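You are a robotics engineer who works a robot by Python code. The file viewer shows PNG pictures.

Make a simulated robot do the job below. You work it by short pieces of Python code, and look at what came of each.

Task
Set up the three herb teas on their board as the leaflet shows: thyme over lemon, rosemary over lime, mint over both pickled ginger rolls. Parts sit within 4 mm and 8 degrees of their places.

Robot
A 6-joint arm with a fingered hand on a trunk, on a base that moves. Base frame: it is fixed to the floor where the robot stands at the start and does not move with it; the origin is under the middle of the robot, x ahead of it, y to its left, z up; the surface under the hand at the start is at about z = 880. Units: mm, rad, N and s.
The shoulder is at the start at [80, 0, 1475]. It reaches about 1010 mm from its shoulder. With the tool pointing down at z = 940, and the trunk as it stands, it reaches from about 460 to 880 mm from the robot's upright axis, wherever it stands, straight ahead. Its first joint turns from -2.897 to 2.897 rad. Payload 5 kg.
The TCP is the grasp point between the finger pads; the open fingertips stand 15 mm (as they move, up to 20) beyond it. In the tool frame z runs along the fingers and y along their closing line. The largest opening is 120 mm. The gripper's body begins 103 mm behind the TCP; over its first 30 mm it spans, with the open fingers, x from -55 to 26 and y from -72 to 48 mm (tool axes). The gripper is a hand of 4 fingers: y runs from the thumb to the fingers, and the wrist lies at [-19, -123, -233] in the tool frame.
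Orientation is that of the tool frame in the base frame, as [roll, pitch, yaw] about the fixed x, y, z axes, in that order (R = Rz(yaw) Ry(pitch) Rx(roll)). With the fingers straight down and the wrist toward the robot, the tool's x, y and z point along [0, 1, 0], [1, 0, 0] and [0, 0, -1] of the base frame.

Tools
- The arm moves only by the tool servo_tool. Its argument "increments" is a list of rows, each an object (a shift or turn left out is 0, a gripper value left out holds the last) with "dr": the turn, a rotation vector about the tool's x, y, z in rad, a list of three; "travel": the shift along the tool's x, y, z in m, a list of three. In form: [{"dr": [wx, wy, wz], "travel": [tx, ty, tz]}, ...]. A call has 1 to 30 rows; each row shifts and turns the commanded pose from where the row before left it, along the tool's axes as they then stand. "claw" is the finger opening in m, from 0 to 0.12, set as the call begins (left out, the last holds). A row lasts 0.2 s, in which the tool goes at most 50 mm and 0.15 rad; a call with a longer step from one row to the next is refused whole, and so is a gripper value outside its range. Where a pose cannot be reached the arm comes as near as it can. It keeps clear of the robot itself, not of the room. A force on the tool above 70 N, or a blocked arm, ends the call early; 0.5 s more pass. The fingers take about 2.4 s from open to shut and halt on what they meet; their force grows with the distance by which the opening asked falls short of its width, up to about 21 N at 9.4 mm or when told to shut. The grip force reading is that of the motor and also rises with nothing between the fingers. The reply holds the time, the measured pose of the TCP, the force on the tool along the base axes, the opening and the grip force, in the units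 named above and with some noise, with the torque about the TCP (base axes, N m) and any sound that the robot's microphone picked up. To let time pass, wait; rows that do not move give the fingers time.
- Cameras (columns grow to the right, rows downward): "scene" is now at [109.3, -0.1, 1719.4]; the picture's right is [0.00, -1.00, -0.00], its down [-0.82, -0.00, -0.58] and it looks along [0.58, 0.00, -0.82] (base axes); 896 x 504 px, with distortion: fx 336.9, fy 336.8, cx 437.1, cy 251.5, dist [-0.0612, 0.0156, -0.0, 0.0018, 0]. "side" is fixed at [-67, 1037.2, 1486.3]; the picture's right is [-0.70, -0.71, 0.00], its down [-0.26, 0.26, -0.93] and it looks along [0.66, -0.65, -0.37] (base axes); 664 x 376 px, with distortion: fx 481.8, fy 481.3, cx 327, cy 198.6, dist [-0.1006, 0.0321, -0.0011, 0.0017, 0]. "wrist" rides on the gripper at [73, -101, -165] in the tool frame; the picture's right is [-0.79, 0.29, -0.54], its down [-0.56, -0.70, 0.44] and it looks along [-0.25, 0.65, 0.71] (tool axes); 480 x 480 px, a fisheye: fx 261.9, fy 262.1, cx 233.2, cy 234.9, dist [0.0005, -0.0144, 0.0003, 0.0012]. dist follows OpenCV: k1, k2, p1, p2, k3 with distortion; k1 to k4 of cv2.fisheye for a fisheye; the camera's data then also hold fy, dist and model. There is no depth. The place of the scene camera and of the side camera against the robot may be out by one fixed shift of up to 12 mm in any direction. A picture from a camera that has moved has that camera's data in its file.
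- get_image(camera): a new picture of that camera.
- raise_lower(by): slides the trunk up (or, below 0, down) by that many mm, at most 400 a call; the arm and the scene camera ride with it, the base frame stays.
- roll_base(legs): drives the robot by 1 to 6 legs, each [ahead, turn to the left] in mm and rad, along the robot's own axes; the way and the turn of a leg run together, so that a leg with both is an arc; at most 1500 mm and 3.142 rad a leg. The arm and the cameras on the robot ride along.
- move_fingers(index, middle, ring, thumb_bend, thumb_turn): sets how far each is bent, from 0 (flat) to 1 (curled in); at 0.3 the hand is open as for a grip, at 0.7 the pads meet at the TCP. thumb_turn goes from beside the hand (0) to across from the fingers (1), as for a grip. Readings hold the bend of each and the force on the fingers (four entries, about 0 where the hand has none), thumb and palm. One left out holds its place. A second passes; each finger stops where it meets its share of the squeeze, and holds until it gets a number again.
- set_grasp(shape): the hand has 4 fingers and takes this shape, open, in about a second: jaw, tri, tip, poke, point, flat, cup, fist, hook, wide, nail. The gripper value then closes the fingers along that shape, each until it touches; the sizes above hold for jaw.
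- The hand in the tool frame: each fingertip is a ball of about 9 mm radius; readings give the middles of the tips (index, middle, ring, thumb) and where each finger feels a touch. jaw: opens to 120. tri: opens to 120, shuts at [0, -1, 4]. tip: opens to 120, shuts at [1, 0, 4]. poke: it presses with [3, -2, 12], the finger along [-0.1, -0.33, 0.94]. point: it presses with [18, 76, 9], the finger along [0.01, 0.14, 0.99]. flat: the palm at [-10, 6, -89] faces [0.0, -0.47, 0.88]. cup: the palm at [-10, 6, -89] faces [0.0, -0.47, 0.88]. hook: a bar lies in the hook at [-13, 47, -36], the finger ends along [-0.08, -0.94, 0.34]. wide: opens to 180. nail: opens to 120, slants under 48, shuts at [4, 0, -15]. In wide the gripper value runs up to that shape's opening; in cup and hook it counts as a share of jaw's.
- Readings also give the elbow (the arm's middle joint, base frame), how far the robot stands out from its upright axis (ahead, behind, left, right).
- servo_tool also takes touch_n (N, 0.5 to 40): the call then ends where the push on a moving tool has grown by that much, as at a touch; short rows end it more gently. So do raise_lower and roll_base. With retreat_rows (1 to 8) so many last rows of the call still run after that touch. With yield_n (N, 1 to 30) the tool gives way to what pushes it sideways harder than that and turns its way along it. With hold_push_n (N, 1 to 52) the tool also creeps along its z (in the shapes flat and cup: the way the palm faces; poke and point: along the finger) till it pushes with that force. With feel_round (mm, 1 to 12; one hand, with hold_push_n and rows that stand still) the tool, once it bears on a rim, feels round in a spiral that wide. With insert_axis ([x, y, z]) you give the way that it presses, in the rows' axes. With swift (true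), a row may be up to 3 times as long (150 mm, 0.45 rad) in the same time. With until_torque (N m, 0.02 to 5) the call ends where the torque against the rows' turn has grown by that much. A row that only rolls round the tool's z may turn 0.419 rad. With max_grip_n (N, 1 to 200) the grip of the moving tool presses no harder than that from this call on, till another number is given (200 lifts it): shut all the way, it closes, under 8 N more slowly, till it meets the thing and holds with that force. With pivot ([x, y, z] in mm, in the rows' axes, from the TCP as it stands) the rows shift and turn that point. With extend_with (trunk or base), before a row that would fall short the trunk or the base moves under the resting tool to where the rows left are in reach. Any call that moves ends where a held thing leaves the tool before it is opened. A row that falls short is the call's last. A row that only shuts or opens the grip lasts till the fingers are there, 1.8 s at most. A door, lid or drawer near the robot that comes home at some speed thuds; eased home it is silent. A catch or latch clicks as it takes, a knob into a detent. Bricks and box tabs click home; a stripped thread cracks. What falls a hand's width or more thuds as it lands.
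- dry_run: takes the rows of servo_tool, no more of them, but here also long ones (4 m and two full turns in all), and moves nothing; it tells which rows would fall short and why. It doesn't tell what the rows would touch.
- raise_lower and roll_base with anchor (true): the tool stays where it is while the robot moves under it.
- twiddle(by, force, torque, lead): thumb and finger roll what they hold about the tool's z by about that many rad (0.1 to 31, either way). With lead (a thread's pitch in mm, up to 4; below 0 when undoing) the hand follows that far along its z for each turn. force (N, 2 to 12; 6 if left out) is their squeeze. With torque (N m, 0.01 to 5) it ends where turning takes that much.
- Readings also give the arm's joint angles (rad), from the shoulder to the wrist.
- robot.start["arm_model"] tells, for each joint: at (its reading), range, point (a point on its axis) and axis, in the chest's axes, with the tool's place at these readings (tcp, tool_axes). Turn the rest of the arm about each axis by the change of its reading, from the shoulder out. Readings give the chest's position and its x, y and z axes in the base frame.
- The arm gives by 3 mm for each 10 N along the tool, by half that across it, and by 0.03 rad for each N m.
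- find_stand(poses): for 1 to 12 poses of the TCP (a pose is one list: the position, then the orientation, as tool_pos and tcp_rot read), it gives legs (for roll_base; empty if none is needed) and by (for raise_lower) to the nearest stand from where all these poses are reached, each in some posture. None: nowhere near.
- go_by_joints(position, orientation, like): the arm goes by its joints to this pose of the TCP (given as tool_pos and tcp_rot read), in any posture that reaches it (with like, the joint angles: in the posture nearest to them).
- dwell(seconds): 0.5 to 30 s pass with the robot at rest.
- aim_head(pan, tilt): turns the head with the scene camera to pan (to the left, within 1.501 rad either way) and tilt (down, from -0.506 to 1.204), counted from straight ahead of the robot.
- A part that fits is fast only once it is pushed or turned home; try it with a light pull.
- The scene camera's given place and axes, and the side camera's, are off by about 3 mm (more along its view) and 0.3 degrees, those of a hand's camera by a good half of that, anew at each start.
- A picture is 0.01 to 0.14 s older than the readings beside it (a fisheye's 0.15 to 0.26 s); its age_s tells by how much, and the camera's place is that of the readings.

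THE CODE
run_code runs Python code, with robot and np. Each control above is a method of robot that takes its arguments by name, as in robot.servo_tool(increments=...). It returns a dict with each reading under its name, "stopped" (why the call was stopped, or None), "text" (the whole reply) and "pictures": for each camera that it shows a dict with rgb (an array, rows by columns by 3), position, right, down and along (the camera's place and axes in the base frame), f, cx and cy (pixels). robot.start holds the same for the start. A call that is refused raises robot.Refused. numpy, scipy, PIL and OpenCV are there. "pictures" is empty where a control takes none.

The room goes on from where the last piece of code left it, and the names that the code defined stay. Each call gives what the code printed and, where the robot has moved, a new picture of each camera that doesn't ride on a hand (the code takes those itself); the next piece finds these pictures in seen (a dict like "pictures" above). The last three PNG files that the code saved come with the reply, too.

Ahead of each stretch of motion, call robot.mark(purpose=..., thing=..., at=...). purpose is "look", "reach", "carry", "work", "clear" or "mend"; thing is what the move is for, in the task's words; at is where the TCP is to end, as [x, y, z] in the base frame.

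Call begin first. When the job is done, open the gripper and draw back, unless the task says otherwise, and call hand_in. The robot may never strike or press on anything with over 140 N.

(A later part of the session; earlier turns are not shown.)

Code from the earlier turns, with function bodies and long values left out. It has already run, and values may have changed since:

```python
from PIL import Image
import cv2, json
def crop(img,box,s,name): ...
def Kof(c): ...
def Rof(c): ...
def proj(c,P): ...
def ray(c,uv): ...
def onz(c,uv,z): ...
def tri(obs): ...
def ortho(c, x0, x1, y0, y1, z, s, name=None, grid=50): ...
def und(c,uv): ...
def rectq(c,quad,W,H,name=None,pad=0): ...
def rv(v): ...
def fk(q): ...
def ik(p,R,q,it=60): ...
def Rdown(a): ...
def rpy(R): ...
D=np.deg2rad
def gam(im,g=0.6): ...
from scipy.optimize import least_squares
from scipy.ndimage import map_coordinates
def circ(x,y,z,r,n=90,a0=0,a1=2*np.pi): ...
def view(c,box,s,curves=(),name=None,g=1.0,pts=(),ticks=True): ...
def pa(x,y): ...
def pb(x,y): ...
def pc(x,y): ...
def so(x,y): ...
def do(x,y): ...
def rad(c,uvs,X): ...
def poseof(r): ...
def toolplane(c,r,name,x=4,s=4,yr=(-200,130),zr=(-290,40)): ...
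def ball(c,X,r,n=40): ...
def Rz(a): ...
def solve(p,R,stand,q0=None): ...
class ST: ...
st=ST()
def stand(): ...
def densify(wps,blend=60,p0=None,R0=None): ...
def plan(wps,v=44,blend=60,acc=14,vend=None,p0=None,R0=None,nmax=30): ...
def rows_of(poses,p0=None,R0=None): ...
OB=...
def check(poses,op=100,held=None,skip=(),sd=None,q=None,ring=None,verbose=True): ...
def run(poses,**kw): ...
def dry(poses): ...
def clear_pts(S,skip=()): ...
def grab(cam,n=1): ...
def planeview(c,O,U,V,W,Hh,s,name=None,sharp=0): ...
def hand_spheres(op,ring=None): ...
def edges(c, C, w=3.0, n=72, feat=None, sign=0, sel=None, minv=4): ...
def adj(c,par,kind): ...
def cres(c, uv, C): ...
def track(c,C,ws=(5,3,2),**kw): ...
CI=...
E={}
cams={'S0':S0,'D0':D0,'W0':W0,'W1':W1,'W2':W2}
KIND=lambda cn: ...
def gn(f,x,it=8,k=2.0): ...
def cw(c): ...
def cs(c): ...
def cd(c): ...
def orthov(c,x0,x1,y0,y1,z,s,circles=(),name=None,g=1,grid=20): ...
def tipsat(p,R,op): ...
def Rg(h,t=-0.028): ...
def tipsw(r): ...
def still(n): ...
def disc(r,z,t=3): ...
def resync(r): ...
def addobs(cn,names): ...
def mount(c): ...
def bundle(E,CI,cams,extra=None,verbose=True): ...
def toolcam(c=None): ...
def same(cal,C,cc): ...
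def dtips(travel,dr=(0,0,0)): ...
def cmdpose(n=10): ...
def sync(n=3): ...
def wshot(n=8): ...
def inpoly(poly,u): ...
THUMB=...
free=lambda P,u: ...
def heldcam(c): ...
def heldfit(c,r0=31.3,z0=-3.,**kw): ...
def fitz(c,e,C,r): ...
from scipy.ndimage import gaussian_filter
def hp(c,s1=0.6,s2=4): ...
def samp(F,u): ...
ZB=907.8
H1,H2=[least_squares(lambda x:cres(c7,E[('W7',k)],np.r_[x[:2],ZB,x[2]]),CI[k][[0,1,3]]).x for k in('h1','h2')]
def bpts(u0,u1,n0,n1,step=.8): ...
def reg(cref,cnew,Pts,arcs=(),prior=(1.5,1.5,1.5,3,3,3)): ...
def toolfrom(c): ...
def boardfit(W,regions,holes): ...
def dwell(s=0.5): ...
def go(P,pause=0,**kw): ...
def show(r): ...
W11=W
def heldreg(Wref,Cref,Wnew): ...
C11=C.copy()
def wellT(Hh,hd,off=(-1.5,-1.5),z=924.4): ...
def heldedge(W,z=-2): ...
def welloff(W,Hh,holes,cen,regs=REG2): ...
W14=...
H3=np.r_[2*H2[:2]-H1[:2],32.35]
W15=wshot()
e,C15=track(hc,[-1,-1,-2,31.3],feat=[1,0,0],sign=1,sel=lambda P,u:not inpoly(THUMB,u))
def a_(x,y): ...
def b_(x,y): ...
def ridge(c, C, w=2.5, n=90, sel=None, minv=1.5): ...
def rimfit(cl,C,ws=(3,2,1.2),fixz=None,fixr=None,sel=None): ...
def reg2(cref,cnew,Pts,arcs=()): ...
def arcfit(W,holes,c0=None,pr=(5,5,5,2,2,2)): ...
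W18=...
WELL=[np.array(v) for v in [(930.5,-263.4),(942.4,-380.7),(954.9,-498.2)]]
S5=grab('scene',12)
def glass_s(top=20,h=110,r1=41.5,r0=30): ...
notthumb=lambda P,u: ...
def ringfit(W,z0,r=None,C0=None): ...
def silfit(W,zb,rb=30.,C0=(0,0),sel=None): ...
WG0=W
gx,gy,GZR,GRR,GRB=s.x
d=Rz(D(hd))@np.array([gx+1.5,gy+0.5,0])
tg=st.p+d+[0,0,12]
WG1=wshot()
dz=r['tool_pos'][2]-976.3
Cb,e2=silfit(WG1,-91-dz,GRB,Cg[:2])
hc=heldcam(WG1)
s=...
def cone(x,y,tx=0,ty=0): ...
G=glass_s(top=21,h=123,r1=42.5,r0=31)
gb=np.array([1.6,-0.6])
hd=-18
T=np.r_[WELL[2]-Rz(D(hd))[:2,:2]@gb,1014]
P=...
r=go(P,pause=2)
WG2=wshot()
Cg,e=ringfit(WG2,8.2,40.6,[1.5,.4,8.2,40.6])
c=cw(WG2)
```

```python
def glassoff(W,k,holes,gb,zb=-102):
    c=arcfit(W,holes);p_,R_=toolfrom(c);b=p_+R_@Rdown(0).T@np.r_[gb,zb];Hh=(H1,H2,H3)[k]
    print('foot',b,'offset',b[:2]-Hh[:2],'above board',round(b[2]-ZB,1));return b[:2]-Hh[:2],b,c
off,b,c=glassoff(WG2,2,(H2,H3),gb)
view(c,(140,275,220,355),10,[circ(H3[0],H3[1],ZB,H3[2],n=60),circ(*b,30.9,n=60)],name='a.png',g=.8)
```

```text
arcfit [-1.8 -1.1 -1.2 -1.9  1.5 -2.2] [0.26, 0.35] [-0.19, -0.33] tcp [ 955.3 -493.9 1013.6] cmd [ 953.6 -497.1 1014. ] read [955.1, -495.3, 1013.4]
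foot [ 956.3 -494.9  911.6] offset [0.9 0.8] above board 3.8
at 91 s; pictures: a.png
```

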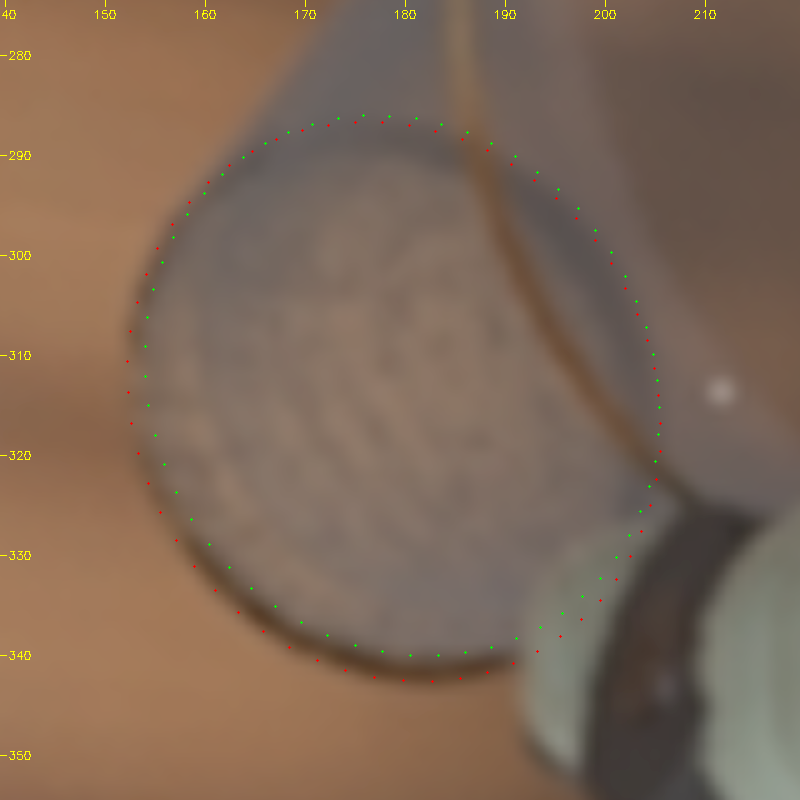

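```python
def setdown(off,depth,touch=3,step=3.):
    p=st.p-np.r_[off,0];n=int(np.ceil(depth/step))
    P=[(p-[0,0,min(depth,step*(i+.5))],st.R) for i in range(n+1)]
    r=run(P,touch_n=touch)
    if r['stopped']: sync()
    return r
r=setdown(off,14)
print(r['text'][:200])
r=dwell();show(r)
W=wshot();off2,b,c=glassoff(W,2,(H2,H3),gb)
view(c,(130,215,270,365),6,[circ(H3[0],H3[1],ZB,H3[2],n=60)],name='a.png',g=.8)
```

```text
t 93.0 pos [953.7, -499.4, 1007.7] err [ 1.1 -1.5  7.7] F [-0.2, -0.3, -1.4] open 73.7 grip 7.7 ff [3.0, 4.2, 0.1, 0.1, 6.3, 0.0] cz 1386.5 STOP stopped in row 5: the force on the tool changed by as much as was asked; the commanded pose now lies on the row's line, as far along as the tool got {'touch': [[8.5, 38.6, 4.3], [-9.7, 39.2, 4.1], None, [0.7, -37.4, 2.9]], 'stopped in row 5': "the force on the tool changed by as much as was asked; the commanded pose now lies on the row's line, as far along as the tool got"}
sync [ 0.2  2.3 -0.4] [0.4 0.1 1.6]
time_s: 93.0
tool_pos: [953.7, -499.4, 1007.7]
tcp_rot: [-3.138, -0.004, 1.258]
contact_force: [-0.2, -0.3, -1.4]
torque: [0.01, 0.01, 0.01]
opening: 73.7
gripper_force: 7.7
shape: tri
bend: [0.45, 0.
t 93.5 pos [953.0, -496.3, 1006.5] err [-0.9  0.8 -0.8] F [-0.8, 0.0, -1.7] open 73.7 grip 8.3 ff [2.8, 4.4, 0.1, 0.0, 6.4, 0.0] cz 1386.5  {'mean force': [0.25, -0.69, -1.62], 'touch': [[8.8, 39.3, 4.0], [-9.3, 41.0, 3.8], None, [0.9, -37.7, 2.8]]}
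arcfit [-1.1 -1.7 -0.8 -1.9  2.9 -4.4] [0.28, 0.47] [-0.24, -0.33] tcp [ 954.3 -494.9 1008. ] cmd [ 953.9 -497.1 1007.3] read [953.0, -496.3, 1006.5]
foot [ 955.3 -496.1  906. ] offset [-0.1 -0.4] above board -1.8
at 93 s; pictures: scene, side, a.png
```

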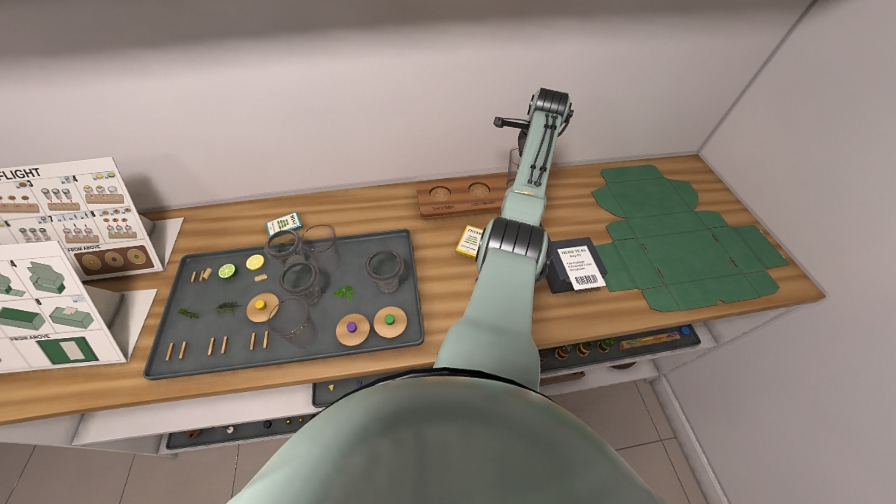

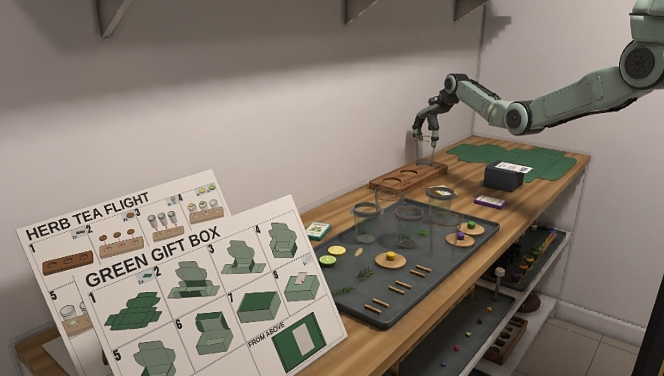

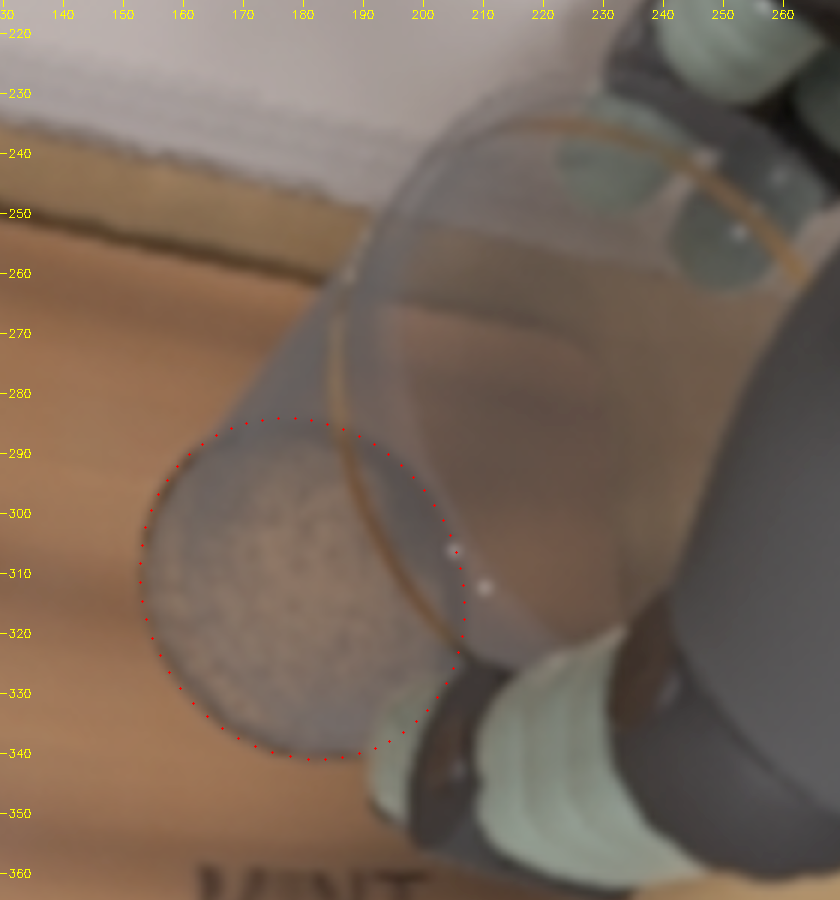

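```python
cl=[arcfit(W14,(H1,H2,H3)),arcfit(W18,(H2,H3)),arcfit(WG2,(H2,H3))]
es=[]
for c_ in cl:
    C=np.r_[H2[:2],ZB-6,31.3];cp=np.array(c_['position'][:2])-C[:2];cp/=np.linalg.norm(cp)
    e=edges(c_,C,2.5,120,feat=[1,0,0],sign=1,sel=lambda P,u:((P[:2]-C[:2])@cp<(-8 if c_ is cl[0] else 5)) and not inpoly(THUMB,u),minv=5);es.append(e)
s=least_squares(lambda x:np.concatenate([cres(c_,e,np.r_[x,31.3]) for c_,e in zip(cl,es)]),np.r_[H2[:2],ZB-6],loss='soft_l1',f_scale=.3)
print([len(e) for e in es],s.x-np.r_[H2[:2],ZB],np.median(np.abs(s.fun)))
for x in st.log[-3:]: print(x['tool_pos'],x['tcp_rot'],x['contact_force'],x['torque'])
```

```text
arcfit [-1.8 -2.1 -0.5 -3.5 -0.7 -2.6] [0.3, 0.32, 0.12] [-0.24, -0.22, 0.03] tcp [ 944.1 -379.1  924.2] cmd [ 943.7 -381.5  924.1] read [944.1, -381.3, 923.6]
arcfit [-5.  -2.1 -2.1 -1.9 16.6 -8.3] [0.19, 0.32] [-0.15, -0.09] tcp [ 957.5 -495.9  925.7] cmd [ 956.3 -498.8  924. ] read [958.0, -498.1, 923.4]
arcfit [-1.8 -1.1 -1.2 -1.9  1.5 -2.2] [0.26, 0.35] [-0.19, -0.33] tcp [ 955.3 -493.9 1013.6] cmd [ 953.6 -497.1 1014. ] read [955.1, -495.3, 1013.4]
[21, 66, 66] [ 0.6 -0.2 -9.7] 0.2011279349035285
[955.1, -495.3, 1013.4] [-3.14, -0.004, 1.258] [0.1, -0.3, -3.0] [-0.01, 0.0, 0.0]
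[953.7, -499.4, 1007.7] [-3.138, -0.004, 1.258] [-0.2, -0.3, -1.4] [0.01, 0.01, 0.01]
[953.0, -496.3, 1006.5] [-3.14, -0.004, 1.258] [-0.8, 0.0, -1.7] [-0.01, 0.01, -0.01]
at 93 s; pictures: none, as the robot has not moved
```

```python
r=setdown(np.array([-0.2,0.7]),8,touch=6,step=2)
r=dwell();show(r);print(r['torque'])
W=wshot();off2,b,c=glassoff(W,2,(H2,H3),gb)
view(c,(130,215,270,365),6,[circ(H3[0],H3[1],ZB,H3[2],n=60)],name='a.png',g=.8)
```

```text
t 95.0 pos [953.7, -498.7, 1006.3] err [-0.4 -0.9  7. ] F [-0.6, 0.0, -0.1] open 73.8 grip 8.1 ff [2.4, 4.5, 0.0, 0.0, 6.0, 0.0] cz 1386.5 STOP stopped in row 5: the force on the tool changed by as much as was asked; the commanded pose now lies on the row's line, as far along as the tool got {'touch': [[9.5, 38.9, 4.0], [-10.3, 40.7, 4.5], None, [-0.4, -38.2, 2.5]], 'stopped in row 5': "the force on the tool changed by as much as was asked; the commanded pose now lies on the row's line, as far along as the tool got"}
sync [ 0.6  1.2 -1.2] [-0.1  0.1 -0.1]
t 95.5 pos [953.3, -497.3, 1006.6] err [-1.   0.2  1.5] F [1.2, -0.3, -0.1] open 73.8 grip 7.6 ff [2.4, 4.7, 0.0, 0.1, 6.0, 0.1] cz 1386.5  {'mean force': [0.59, -0.2, 0.05], 'touch': [[9.3, 39.2, 3.3], [-9.8, 39.6, 4.7], None, [-0.4, -38.1, 2.8]]}
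[0.0, -0.03, -0.02]
arcfit [-1.7 -1.7 -0.  -1.9  1.5 -4. ] [0.3, 0.39] [-0.21, -0.39] tcp [ 954.9 -495.6 1006.6] cmd [ 954.3 -497.5 1005.1] read [953.3, -497.3, 1006.6]
foot [ 955.9 -496.7  904.6] offset [ 0.6 -0.9] above board -3.2
at 95 s; pictures: scene, side, a.png
```

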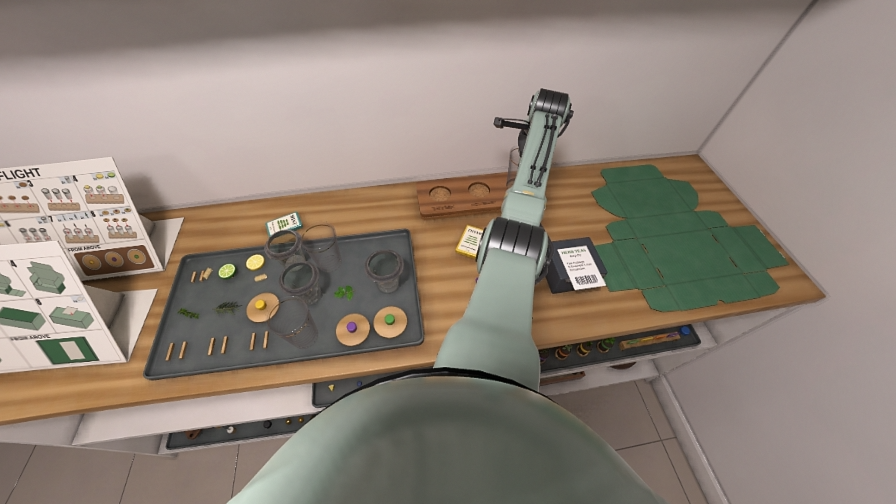

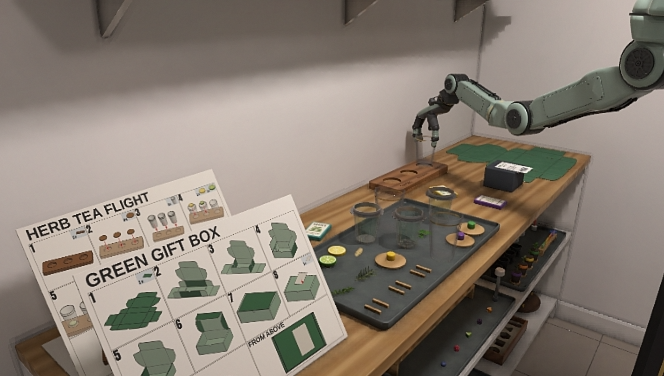

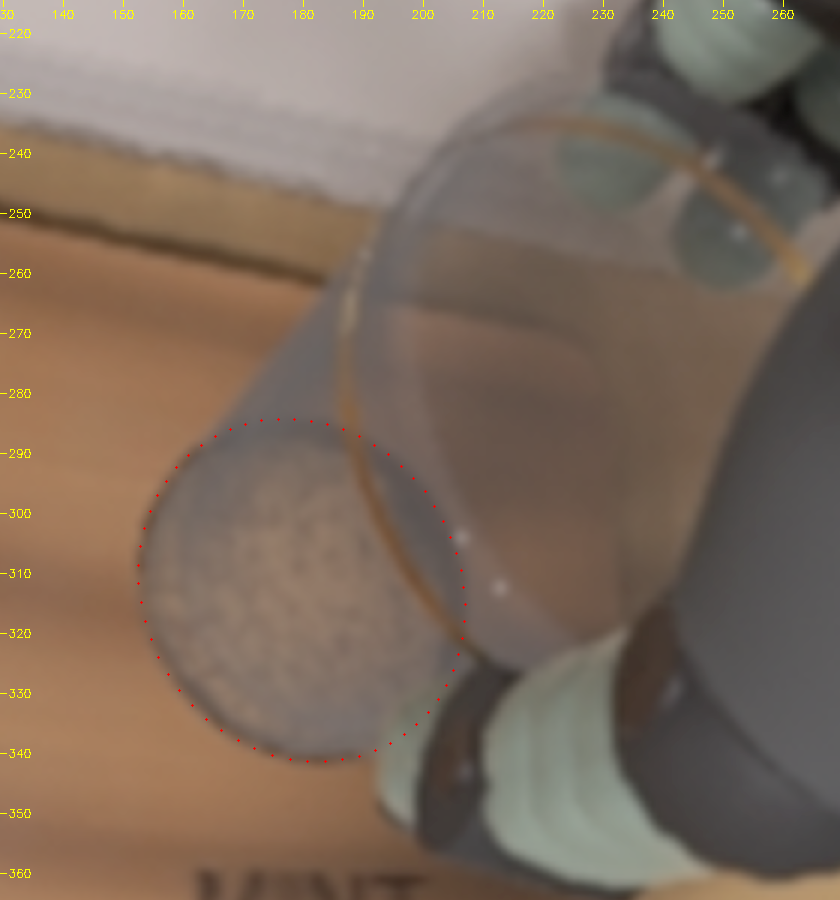

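```python
def rimctr(c_,Hh):
    C=np.r_[Hh[:2],ZB,32.35];e=edges(c_,C,2,120,feat=[1,0,0],sign=-1,sel=notthumb,minv=3)
    return least_squares(lambda x:cres(c_,e,np.r_[x[:2],ZB,x[2]]),np.r_[Hh[:2],32.35],loss='soft_l1',f_scale=.3).x
def parallax(ca,cb,Hh):
    a0=rimctr(ca,Hh);b0=rimctr(cb,Hh);g=np.arange(-20,20,.6);X,Y=np.meshgrid(g,g);k=np.hypot(X,Y)<19;L=np.c_[X[k],Y[k]]
    Fa=hp(ca,.6,2);Fb=hp(cb,.6,2);out=[]
    for d in np.arange(0,12.1,.5):
        ua=proj(ca,np.c_[L+a0[:2],np.full(len(L),ZB-d)]);ub=proj(cb,np.c_[L+b0[:2],np.full(len(L),ZB-d)])
        out.append(np.corrcoef(samp(Fa,ua),samp(Fb,ub))[0,1])
    print(a0,b0,'best depth',np.argmax(out)*.5,np.round(out,2).tolist())
parallax(cl[0],cl[1],H2);parallax(cl[0],cl[2],H2)
D6=grab('side',12);view(cd(D6),(380,125,460,195),11,[circ(H3[0],H3[1],ZB,32.35,n=30)],name='a.png',g=.8)
```

```text
[ 942.7 -378.5   32.4] [ 942.9 -378.7   32.5] best depth 7.0 [-0.19, -0.19, -0.17, -0.14, -0.08, -0.01, 0.09, 0.21, 0.34, 0.47, 0.6, 0.7, 0.78, 0.83, 0.83, 0.79, 0.72, 0.62, 0.49, 0.36, 0.23, 0.12, 0.02, -0.06, -0.11]
[ 942.7 -378.5   32.4] [ 942.9 -378.9   32.6] best depth 6.5 [-0.22, -0.2, -0.16, -0.1, -0.02, 0.09, 0.2, 0.33, 0.46, 0.58, 0.69, 0.78, 0.83, 0.85, 0.83, 0.78, 0.7, 0.6, 0.48, 0.36, 0.24, 0.14, 0.04, -0.03, -0.08]
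at 95 s; pictures: a.png
```

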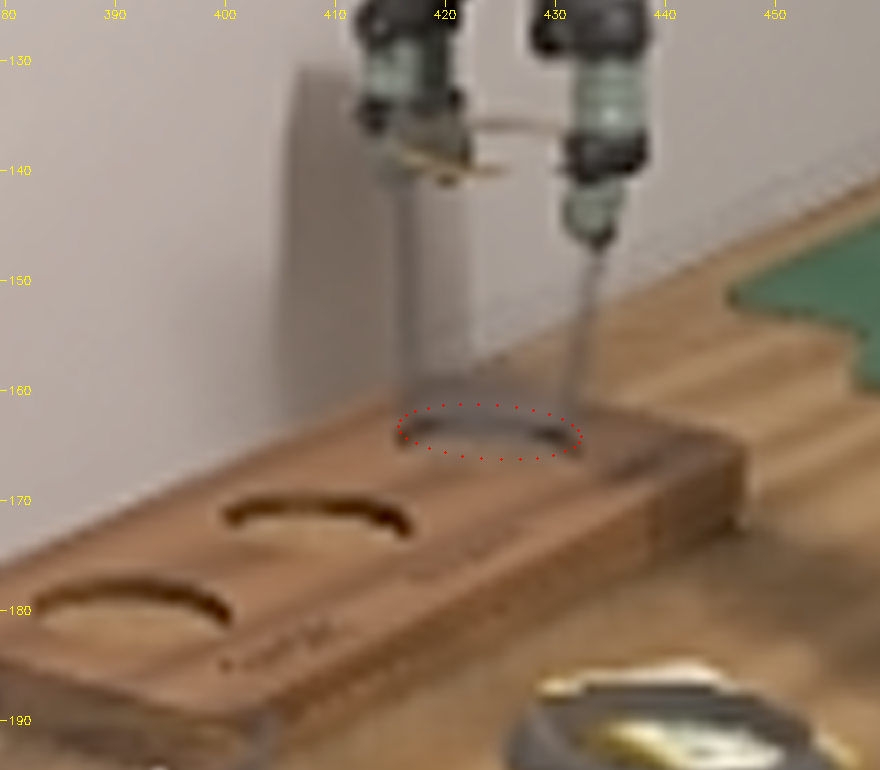

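```python
robot.mark(purpose='carry',thing='first glass into the mint well',at=[954.3,-498,1002.5])
r=go([(st.p+[0,-0.2,3],st.R),(st.p+[0,-0.6,5.5],st.R)],pause=2)
W=wshot();off2,b,c=glassoff(W,2,(H2,H3),gb)
view(c,(140,275,220,355),10,[circ(H3[0],H3[1],ZB,H3[2],n=30)],name='a.png',g=.8)
```

```text
t 96.3 pos [953.8, -497.0, 1011.1] err [-0.5  1.1  0.5] F [0.5, -0.3, -3.0] open 73.9 grip 7.7 ff [2.2, 4.2, 0.1, 0.0, 6.0, 0.0] cz 1386.5  {'mean force': [-0.18, -0.11, -2.29], 'touch': [[8.1, 38.9, 4.1], [-9.4, 40.0, 4.4], None, [-0.4, -38.1, 2.4]]}
arcfit [-2.  -1.5 -0.4 -1.2  1.6 -4.7] [0.27, 0.46] [-0.18, -0.35] tcp [ 954.6 -495.  1010.4] cmd [ 954.3 -498.1 1010.6] read [953.8, -497.0, 1011.1]
foot [ 955.6 -496.1  908.4] offset [ 0.2 -0.4] above board 0.6
at 96 s; pictures: scene, side, a.png
```

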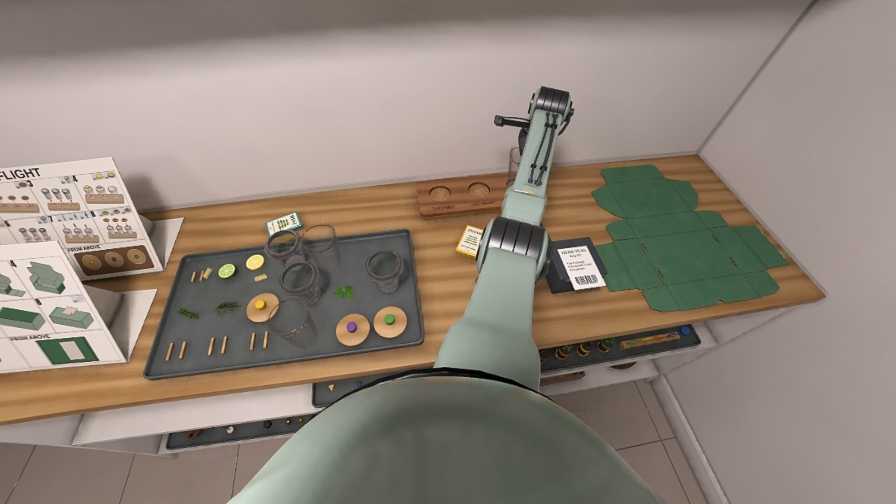

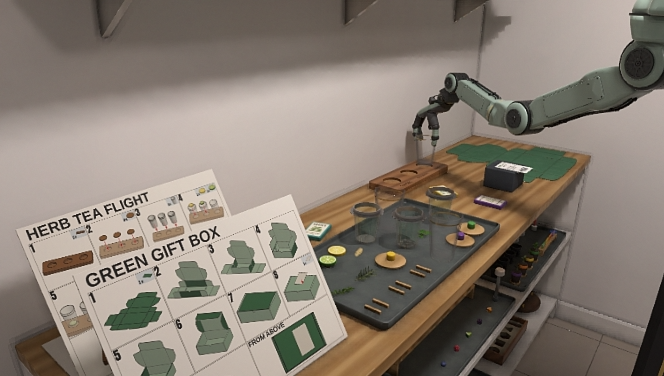

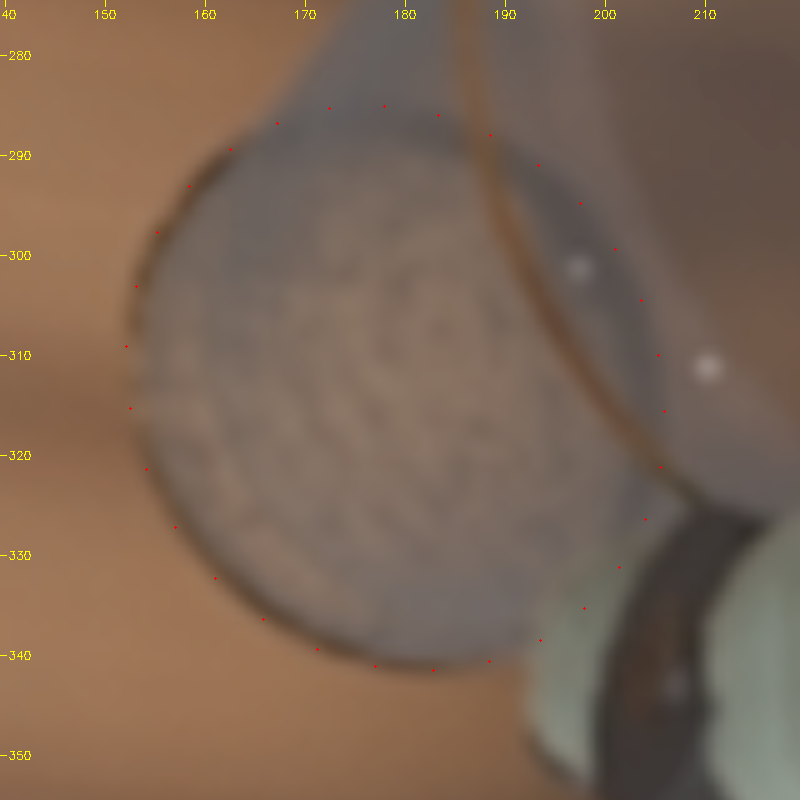

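```python
cal,pv,CB=bundle(E,CI,cams,same,verbose=False)
cc={k:adj(cams[k],cal[KIND(k)]+pv[k],KIND(k)) for k in pv}
print({k:CB[k][2].round(1) for k in CB})
def lum(c): return np.log(c['rgb'].astype(float).mean(2)+5)
def orth(c,F,x0,x1,y0,y1,z,s=1):
    X,Y=np.meshgrid(np.arange(x0,x1,1/s),np.arange(y0,y1,1/s),indexing='ij');u=proj(c,np.stack([X,Y,np.full_like(X,z)],-1))
    return map_coordinates(F,[u[...,1],u[...,0]],order=1)
def band(a,s1=2.5,s2=9): return (gaussian_filter(a,s1)-gaussian_filter(a,s2))[8:-8,8:-8]
for a,b,box in(('S0','D0',(600,650,235,310)),('S0','W1',(600,650,235,400)),('S3','W1',(600,650,235,400)),('S0','S3',(600,650,235,400)),('S0','W1',(520,550,225,400)),('S0','D0',(520,550,225,380))):
    zs=np.arange(874,896.);v=[np.corrcoef(band(orth(cc[a],lum(cc[a]),*box,z)).ravel(),band(orth(cc[b],lum(cc[b]),*box,z)).ravel())[0,1] for z in zs]
    print(a,b,zs[np.argmax(v)],round(max(v),2))
# stick tops and the counter's wood grain
for a,b,box in(('S0','D0',(470,560,-470,-250)),('S0','W0',(470,560,-470,-250)),('S3','W0',(470,560,-470,-250))):
    zs=np.arange(870,896.);v=[np.corrcoef(band(orth(cc[a],lum(cc[a]),*box,z),3,14).ravel(),band(orth(cc[b],lum(cc[b]),*box,z),3,14).ravel())[0,1] for z in zs]
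    print('counter',a,b,zs[np.argmax(v)],round(max(v),2))
a=view(W11,(150,190,230,230),10,g=.8);b=view(W15,(130,170,210,210),10,g=.8) 
view(W15,(90,150,300,350),4.5,name='a.png',g=.7)
```

```text
{'c1': np.float64(900.3), 'c2': np.float64(900.1), 'c3': np.float64(899.9), 'h1': np.float64(907.9), 'h2': np.float64(907.8), 'h3': np.float64(907.9), 'knobY': np.float64(910.7), 'lemon': np.float64(891.7), 'lidG': np.float64(893.8), 'lidP': np.float64(894.0), 'lidY': np.float64(893.8), 'lime': np.float64(900.2)}
S0 D0 888.0 0.78
S0 W1 883.0 0.85
S3 W1 880.0 0.87
S0 S3 885.0 0.95
S0 W1 895.0 -0.41
S0 D0 894.0 0.66
counter S0 D0 879.0 0.98
counter S0 W0 876.0 0.94
counter S3 W0 873.0 0.95
at 96 s; pictures: a.png
```

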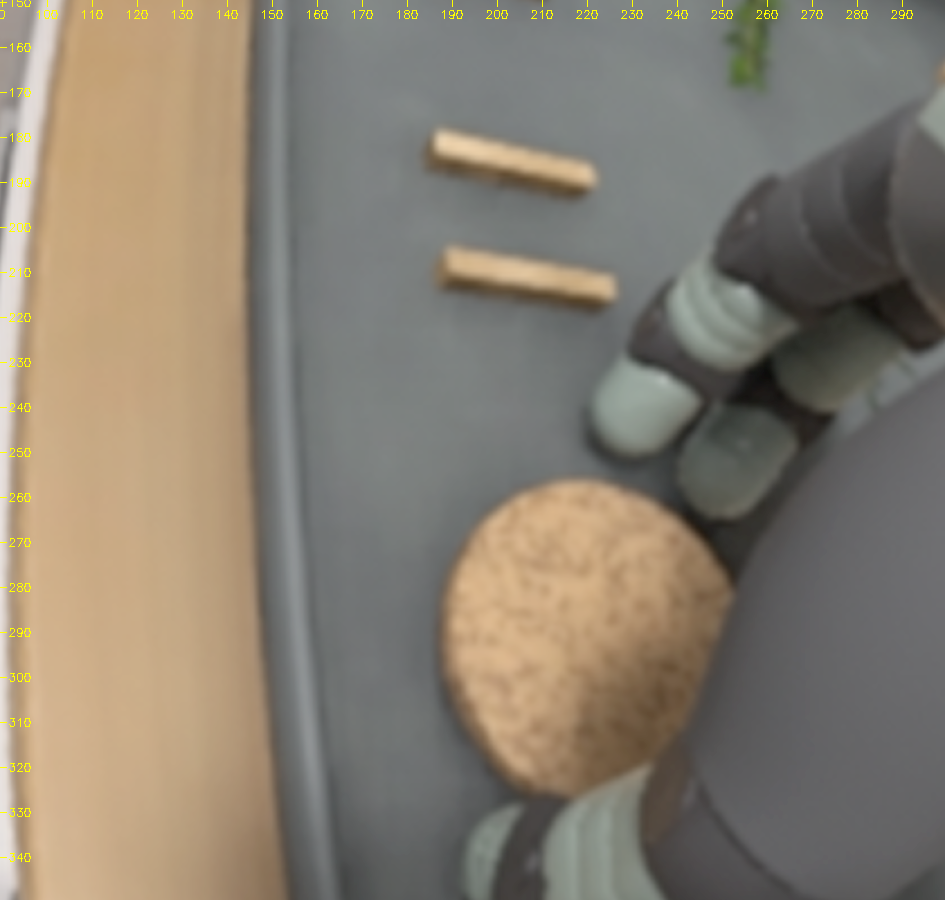

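```python
r=setdown(np.array([0.,0.]),9,touch=4,step=2)
r=dwell();show(r);print(r['torque'])
print(r['tool_pos'][2])
if r['mean force'][2]>-1.6 and r['tool_pos'][2]<1008:
    robot.mark(purpose='clear',thing='first glass',at=st.p.tolist())
    r=run(still(2),claw=0.099)
    WG3=wshot();c=arcfit(WG3,(H2,H3))
    view(c,(130,200,290,365),6,[circ(H3[0],H3[1],ZB,H3[2],n=40),circ(H3[0],H3[1],1012.5,40.6,n=60)],name='a.png',g=.8)
```

```text
t 98.0 pos [955.4, -497.5, 1006.5] err [1.1 0.6 4.9] F [-0.9, -0.8, -1.4] open 74.3 grip 7.6 ff [2.5, 4.2, 0.1, 0.1, 6.1, 0.0] cz 1386.5 STOP stopped in row 6: the force on the tool changed by as much as was asked; the commanded pose now lies on the row's line, as far along as the tool got {'touch': [[9.0, 39.8, 3.9], [-8.9, 40.3, 4.5], None, [-1.0, -38.5, 3.0]], 'stopped in row 6': "the force on the tool changed by as much as was asked; the commanded pose now lies on the row's line, as far along as the tool got"}
sync [-1.1 -0.7 -0.5] [ 1.2 -0.5 -1.5]
t 98.5 pos [955.5, -497.5, 1006.5] err [1.2 0.7 0.5] F [0.4, -0.2, -0.5] open 74.3 grip 7.9 ff [2.4, 4.1, 0.0, 0.0, 6.3, 0.0] cz 1386.5  {'mean force': [0.01, -0.11, -1.2], 'touch': [[9.3, 39.2, 4.3], [-8.5, 40.4, 3.8], None, [0.3, -38.2, 2.6]]}
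[0.02, 0.05, 0.0]
1006.5
t 100.4 pos [955.9, -497.7, 1006.1] err [1.6 0.5 0.1] F [0.7, -0.6, -0.4] open 101.5 grip 0.0 ff [0.5, 0.0, 0.1, 0.0, 0.0, 0.0] cz 1386.5  {'mean force': [0.36, -0.37, -0.25], 'touch': [[9.7, 51.0, -16.2], None, None, None]}
arcfit [-1.5 -0.6 -0.7 -2.1  0.7 -4. ] [0.29, 0.39] [-0.17, -0.4] tcp [ 955.  -496.1 1006.1] cmd [ 954.3 -498.2 1006. ] read [955.9, -497.7, 1006.1]
at 100 s; pictures: scene, side, a.png
```

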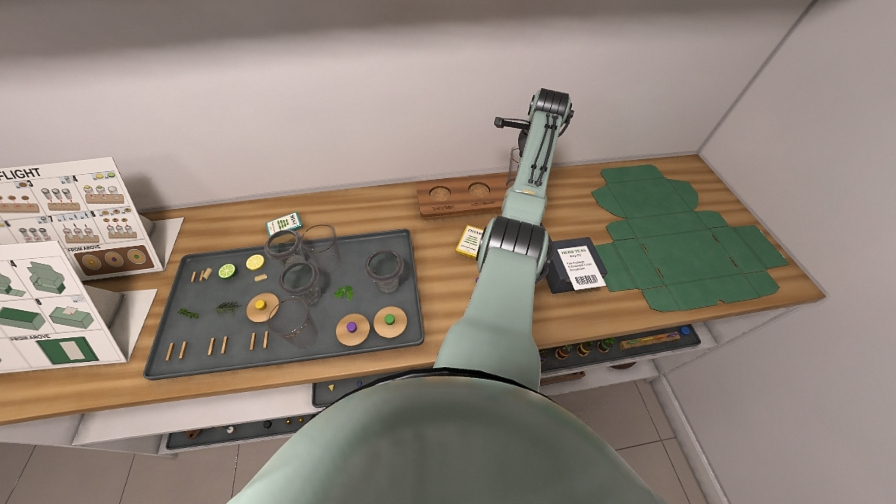

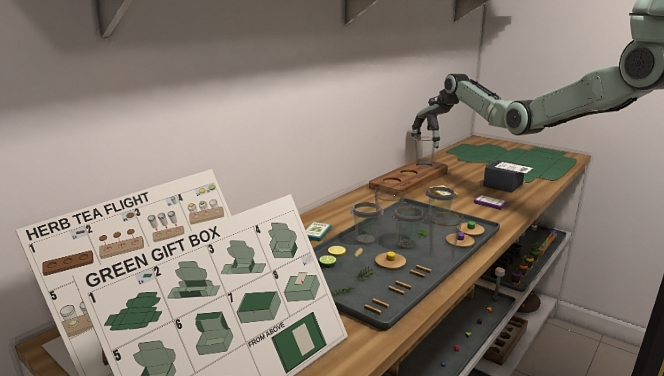

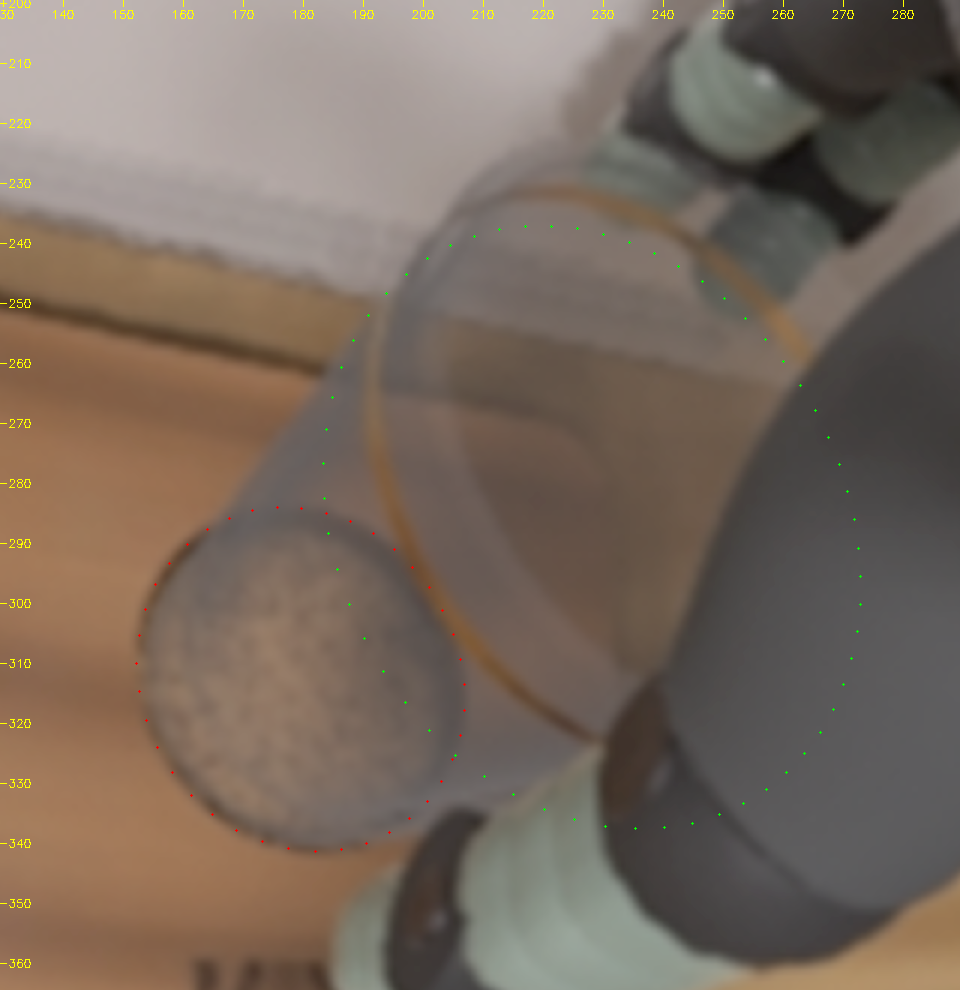

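```python
robot.mark(purpose='mend',thing='first glass, caught on the rim of the mint well',at=[955.7,-499.4,1002.5])
r=run(still(3),claw=0.06,max_grip_n=8)
r=go([(st.p+[0.2,-0.2,3],st.R),(st.p+[1.4,-1.2,5],st.R)],pause=2)
WG4=wshot();off2,b,c=glassoff(WG4,2,(H2,H3),gb)
def ringfit(W,C0,r=40.6,w0=3):
    # the gold line: yellow against grey, or dark
    hc=heldcam(W);d=dict(hc);im=hc['rgb'].astype(float);y=im[...,0]-im[...,2]
    d['rgb']=np.dstack([200-2*y]*3);C=np.array(C0,float);z0=C[2]
    for w in(w0,2,1.2):
        e=ridge(d,C,w,n=120,sel=lambda P,u: cv2.pointPolygonTest(np.array(THUMB,np.float32),(float(u[0]),float(u[1])),True)<-3,minv=2)
        s=least_squares(lambda x:cres(hc,e,np.r_[x,z0,r]),C[:2],loss='cauchy',f_scale=.3);C=np.r_[s.x,z0,r]
    print('ring',C,len(e),'med %.2f'%np.median(np.abs(s.fun)));return C,e
for w_ in(WG1,WG2,WG4): ringfit(w_,[1.5,0,8.2,40.6])
a=view(c,(140,275,220,355),8,[circ(H3[0],H3[1],ZB,H3[2],n=20)],g=.8);b_=view(arcfit(WG2,(H2,H3)),(140,275,220,355),8,[circ(H3[0],H3[1],ZB,H3[2],n=20)],g=.8)
Image.fromarray(np.hstack([a,b_])).save('a.png')
```

```text
t 102.4 pos [954.9, -498.5, 1006.9] err [ 0.6 -0.3  0.9] F [0.8, -1.0, -0.4] open 76.8 grip 8.3 ff [0.9, 6.1, 0.0, 0.0, 6.0, 0.0] cz 1386.6  {'mean force': [1.19, -0.45, 0.06], 'touch': [[10.1, 45.6, -19.0], [-10.0, 42.5, 4.8], None, [0.1, -36.7, 4.7]]}
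t 103.3 pos [955.4, -496.2, 1009.6] err [-0.3  3.2 -1.4] F [-0.6, -0.4, -3.6] open 77.0 grip 8.2 ff [0.6, 5.7, 0.0, 0.1, 6.3, 0.0] cz 1386.5  {'mean force': [0.33, 0.23, -2.78], 'touch': [[10.5, 46.4, -18.4], [-9.7, 42.3, 4.3], None, [-0.4, -35.6, 4.0]]}
arcfit [-1.  -0.9  0.5 -1.9  0.9 -3.3] [0.28, 0.46] [-0.18, -0.38] tcp [ 956.2 -496.5 1008.8] cmd [ 955.7 -499.4 1011. ] read [955.4, -496.2, 1009.6]
foot [ 957.1 -497.5  906.8] offset [ 1.7 -1.8] above board -1.0
ring [ 1.5  0.3  8.2 40.6] 38 med 0.10
ring [ 1.4  0.2  8.2 40.6] 41 med 0.10
ring [ 2.  -0.2  8.2 40.6] 31 med 0.57
arcfit [-1.8 -1.1 -1.2 -1.9  1.5 -2.2] [0.26, 0.35] [-0.19, -0.33] tcp [ 955.3 -493.9 1013.6] cmd [ 953.6 -497.1 1014. ] read [955.1, -495.3, 1013.4]
at 103 s; pictures: scene, side, a.png
```

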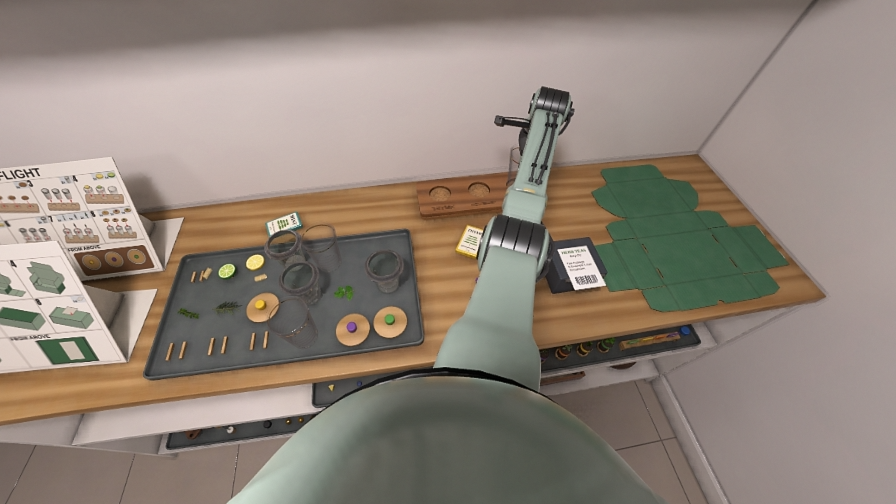

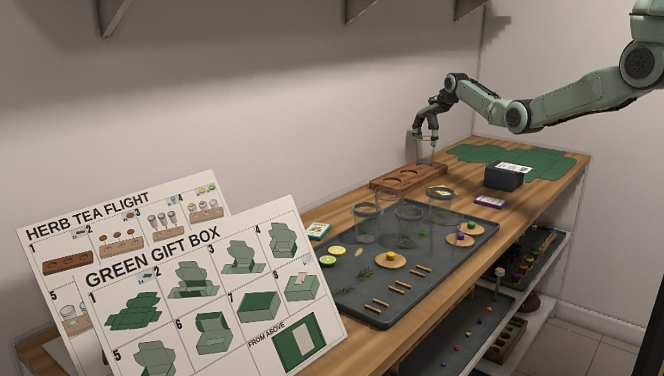

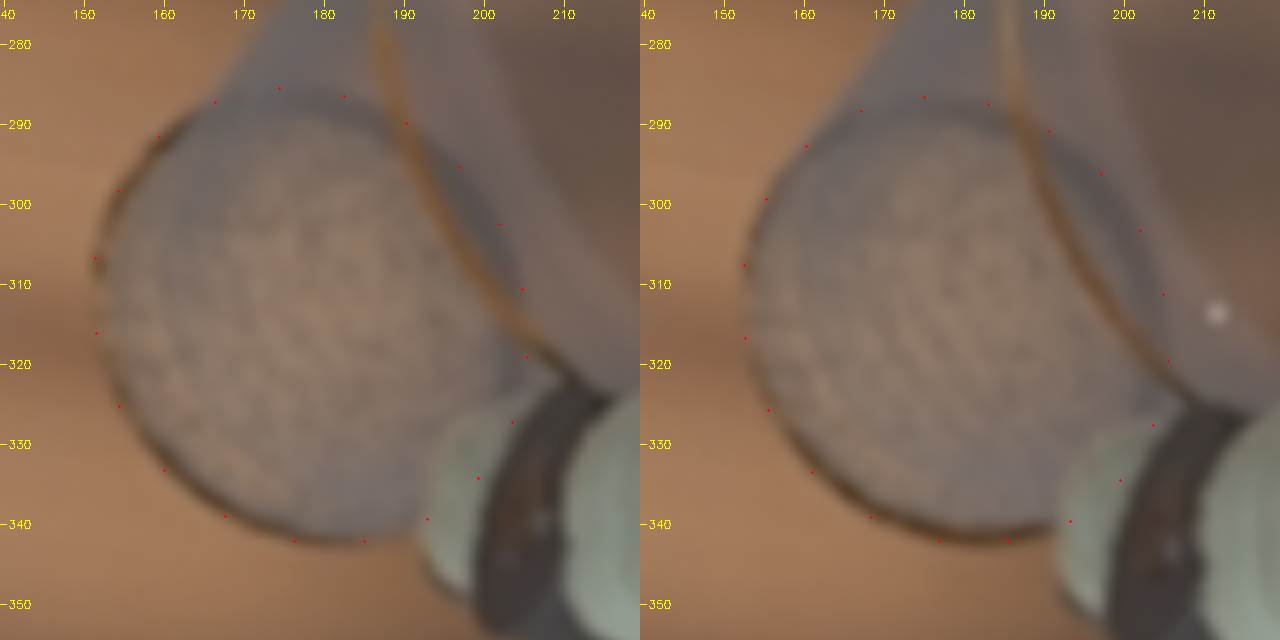

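```python
def footfit(W,zb=-100.5,rb=30.9,C0=(1.5,-.5)):
    hc=heldcam(W);d=dict(hc);im=hc['rgb'].astype(float);y=100*(im[...,2]+3)/(im[...,0]+3);d['rgb']=np.dstack([y]*3);C=np.r_[C0,zb,rb]
    for w in(3.5,2):
        e=edges(d,C,w,120,sign=1,sel=lambda P,u:((P[0]-C[0])*-.81+(P[1]-C[1])*.59>0) and not inpoly(THUMB,u),minv=2)
        s=least_squares(lambda x:cres(hc,e,np.r_[x,zb,rb]),C[:2],loss='soft_l1',f_scale=.3);C=np.r_[s.x,zb,rb]
    s2=least_squares(lambda x:cres(hc,e,np.r_[x[:2],zb,x[2]]),C[[0,1,3]],loss='soft_l1',f_scale=.3)
    print('foot',C,len(e),'med %.2f'%np.median(np.abs(s.fun)),'free r',s2.x);return C,e
for w_ in(WG2,W,WG3,WG4):
    C,e=footfit(w_);o,b,c=glassoff(w_,2,(H2,H3),C[:2],C[2])
ringfit(WG4,[5,-1,8.2,40.6],w0=4);ringfit(WG3,[10,-3,8.2,40.6],w0=4)
im=WG4['rgb'].astype(float);d=dict(c);y=(im[...,2]+3)/(im[...,0]+3);d['rgb']=np.clip(np.dstack([(y-.4)*400]*3),0,255).astype(np.uint8)
a=view(d,(140,275,220,355),7,[circ(H3[0],H3[1],ZB,H3[2],n=40)],pts=e);b_=view(heldcam(WG4),(130,200,290,360),3.5,[circ(5,-1,8.2,40.6,n=40)],g=.8)
Image.fromarray(np.hstack([a,b_])).save('a.png')
```

```text
foot [   0.4    0.  -100.5   30.9] 58 med 0.12 free r [ 1.  -0.3 31.5]
arcfit [-1.8 -1.1 -1.2 -1.9  1.5 -2.2] [0.26, 0.35] [-0.19, -0.33] tcp [ 955.3 -493.9 1013.6] cmd [ 953.6 -497.1 1014. ] read [955.1, -495.3, 1013.4]
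foot [ 955.3 -493.9  913.1] offset [-0.1  1.8] above board 5.3
foot [   0.8   -0.1 -100.5   30.9] 59 med 0.19 free r [ 1.6 -0.8 31.7]
arcfit [-2.  -1.5 -0.4 -1.2  1.6 -4.7] [0.27, 0.46] [-0.18, -0.35] tcp [ 954.6 -495.  1010.4] cmd [ 954.3 -498.1 1010.6] read [953.8, -497.0, 1011.1]
foot [ 954.9 -495.4  909.9] offset [-0.4  0.3] above board 2.1
foot [   0.7    0.  -100.5   30.9] 60 med 0.20 free r [ 1.9 -0.8 32. ]
arcfit [-1.5 -0.6 -0.7 -2.1  0.7 -4. ] [0.29, 0.39] [-0.17, -0.4] tcp [ 955.  -496.1 1006.1] cmd [ 954.3 -498.2 1006. ] read [955.9, -497.7, 1006.1]
foot [ 955.3 -496.3  905.6] offset [-0.  -0.6] above board -2.2
foot [  -0.5    0.1 -100.5   30.9] 60 med 0.14 free r [ 0.2 -0.5 31.7]
arcfit [-1.  -0.9  0.5 -1.9  0.9 -3.3] [0.28, 0.46] [-0.18, -0.38] tcp [ 956.2 -496.5 1008.8] cmd [ 955.7 -499.4 1011. ] read [955.4, -496.2, 1009.6]
foot [ 955.2 -496.2  908.3] offset [-0.1 -0.5] above board 0.5
ring [ 2.  -0.2  8.2 40.6] 31 med 0.55
ring [ 9.7 -2.8  8.2 40.6] 19 med 0.52
at 103 s; pictures: a.png
```

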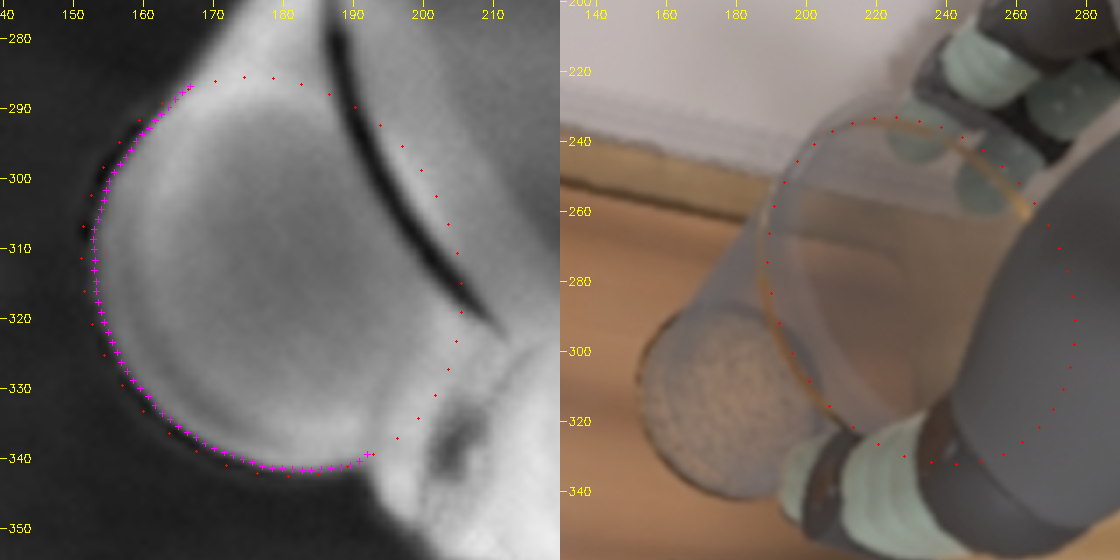

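```python
def heldreg2(Wref,Cref,Wnew,z0):
    a_=heldcam(Wref);b_=heldcam(Wnew);g=np.arange(-27,27,.7);X,Y=np.meshgrid(g,g);k=np.hypot(X,Y)<27
    L=np.c_[X[k],Y[k],np.zeros(k.sum())];C=np.array(Cref[:3],float);C2=np.array([-2,0,z0])
    dist=lambda u:cv2.pointPolygonTest(np.array(THUMB,np.float32),(float(u[0]),float(u[1])),True)
    ok=np.array([dist(u)<-4 and dist(v)<-3 for u,v in zip(proj(a_,L+C),proj(b_,L+C2))]);L=L[ok]
    F=hp(Wnew,.6,1.8);a=samp(hp(Wref,.67,2),proj(a_,L+C));a=np.clip(a,-2*a.std(),2*a.std());best=None
    for dx in np.arange(-4,4.1,.8):
        for dy in np.arange(-4,4.1,.8):
            for yw in np.arange(-.3,.31,.04):
                n=np.corrcoef(a,samp(F,proj(b_,L@Rz(yw).T+C2+[dx,dy,0])))[0,1]
                if best is None or n>best[0]: best=(n,dx,dy,yw)
    def f(x):
        b=samp(F,proj(b_,L@rv(x[3:]/1000).T+C2+x[:3]));b=np.clip(b,-2*b.std(),2*b.std());b=b*a.std()/b.std()
        return np.r_[(a-b)/a.std()*np.sqrt(600/len(a))*1.5,x/np.array([5,5,5,100,100,500])]
    x,r,sd=gn(f,[best[1],best[2],0,0,0,best[3]*1000],it=25)
    print('ncc0 %.2f'%best[0],'centre',C2+x[:3],'tilt',x[3:],'sd',sd)
heldreg2(W11,C11,W14,-23.);heldreg2(W15,C15,W18,-23.)
a=view(W14,(170,250,260,340),6,g=.8);b=view(W18,(170,250,260,340),6,g=.8);Image.fromarray(np.hstack([a,b])).save('a.png')
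view(S5,(420,175,535,205),11,name='b.png',g=.8)
```

```text
ncc0 0.79 centre [ -2.2   0.5 -21.6] tilt [-11.4   8.9  -0.7] sd [0.3 0.2 0.6 7.6 7.1 2.4]
ncc0 0.81 centre [ -3.5  -0.2 -21.7] tilt [ -3.3   1.  -11.6] sd [0.3 0.2 0.6 7.3 7.1 2.4]
at 103 s; pictures: a.png, b.png
```

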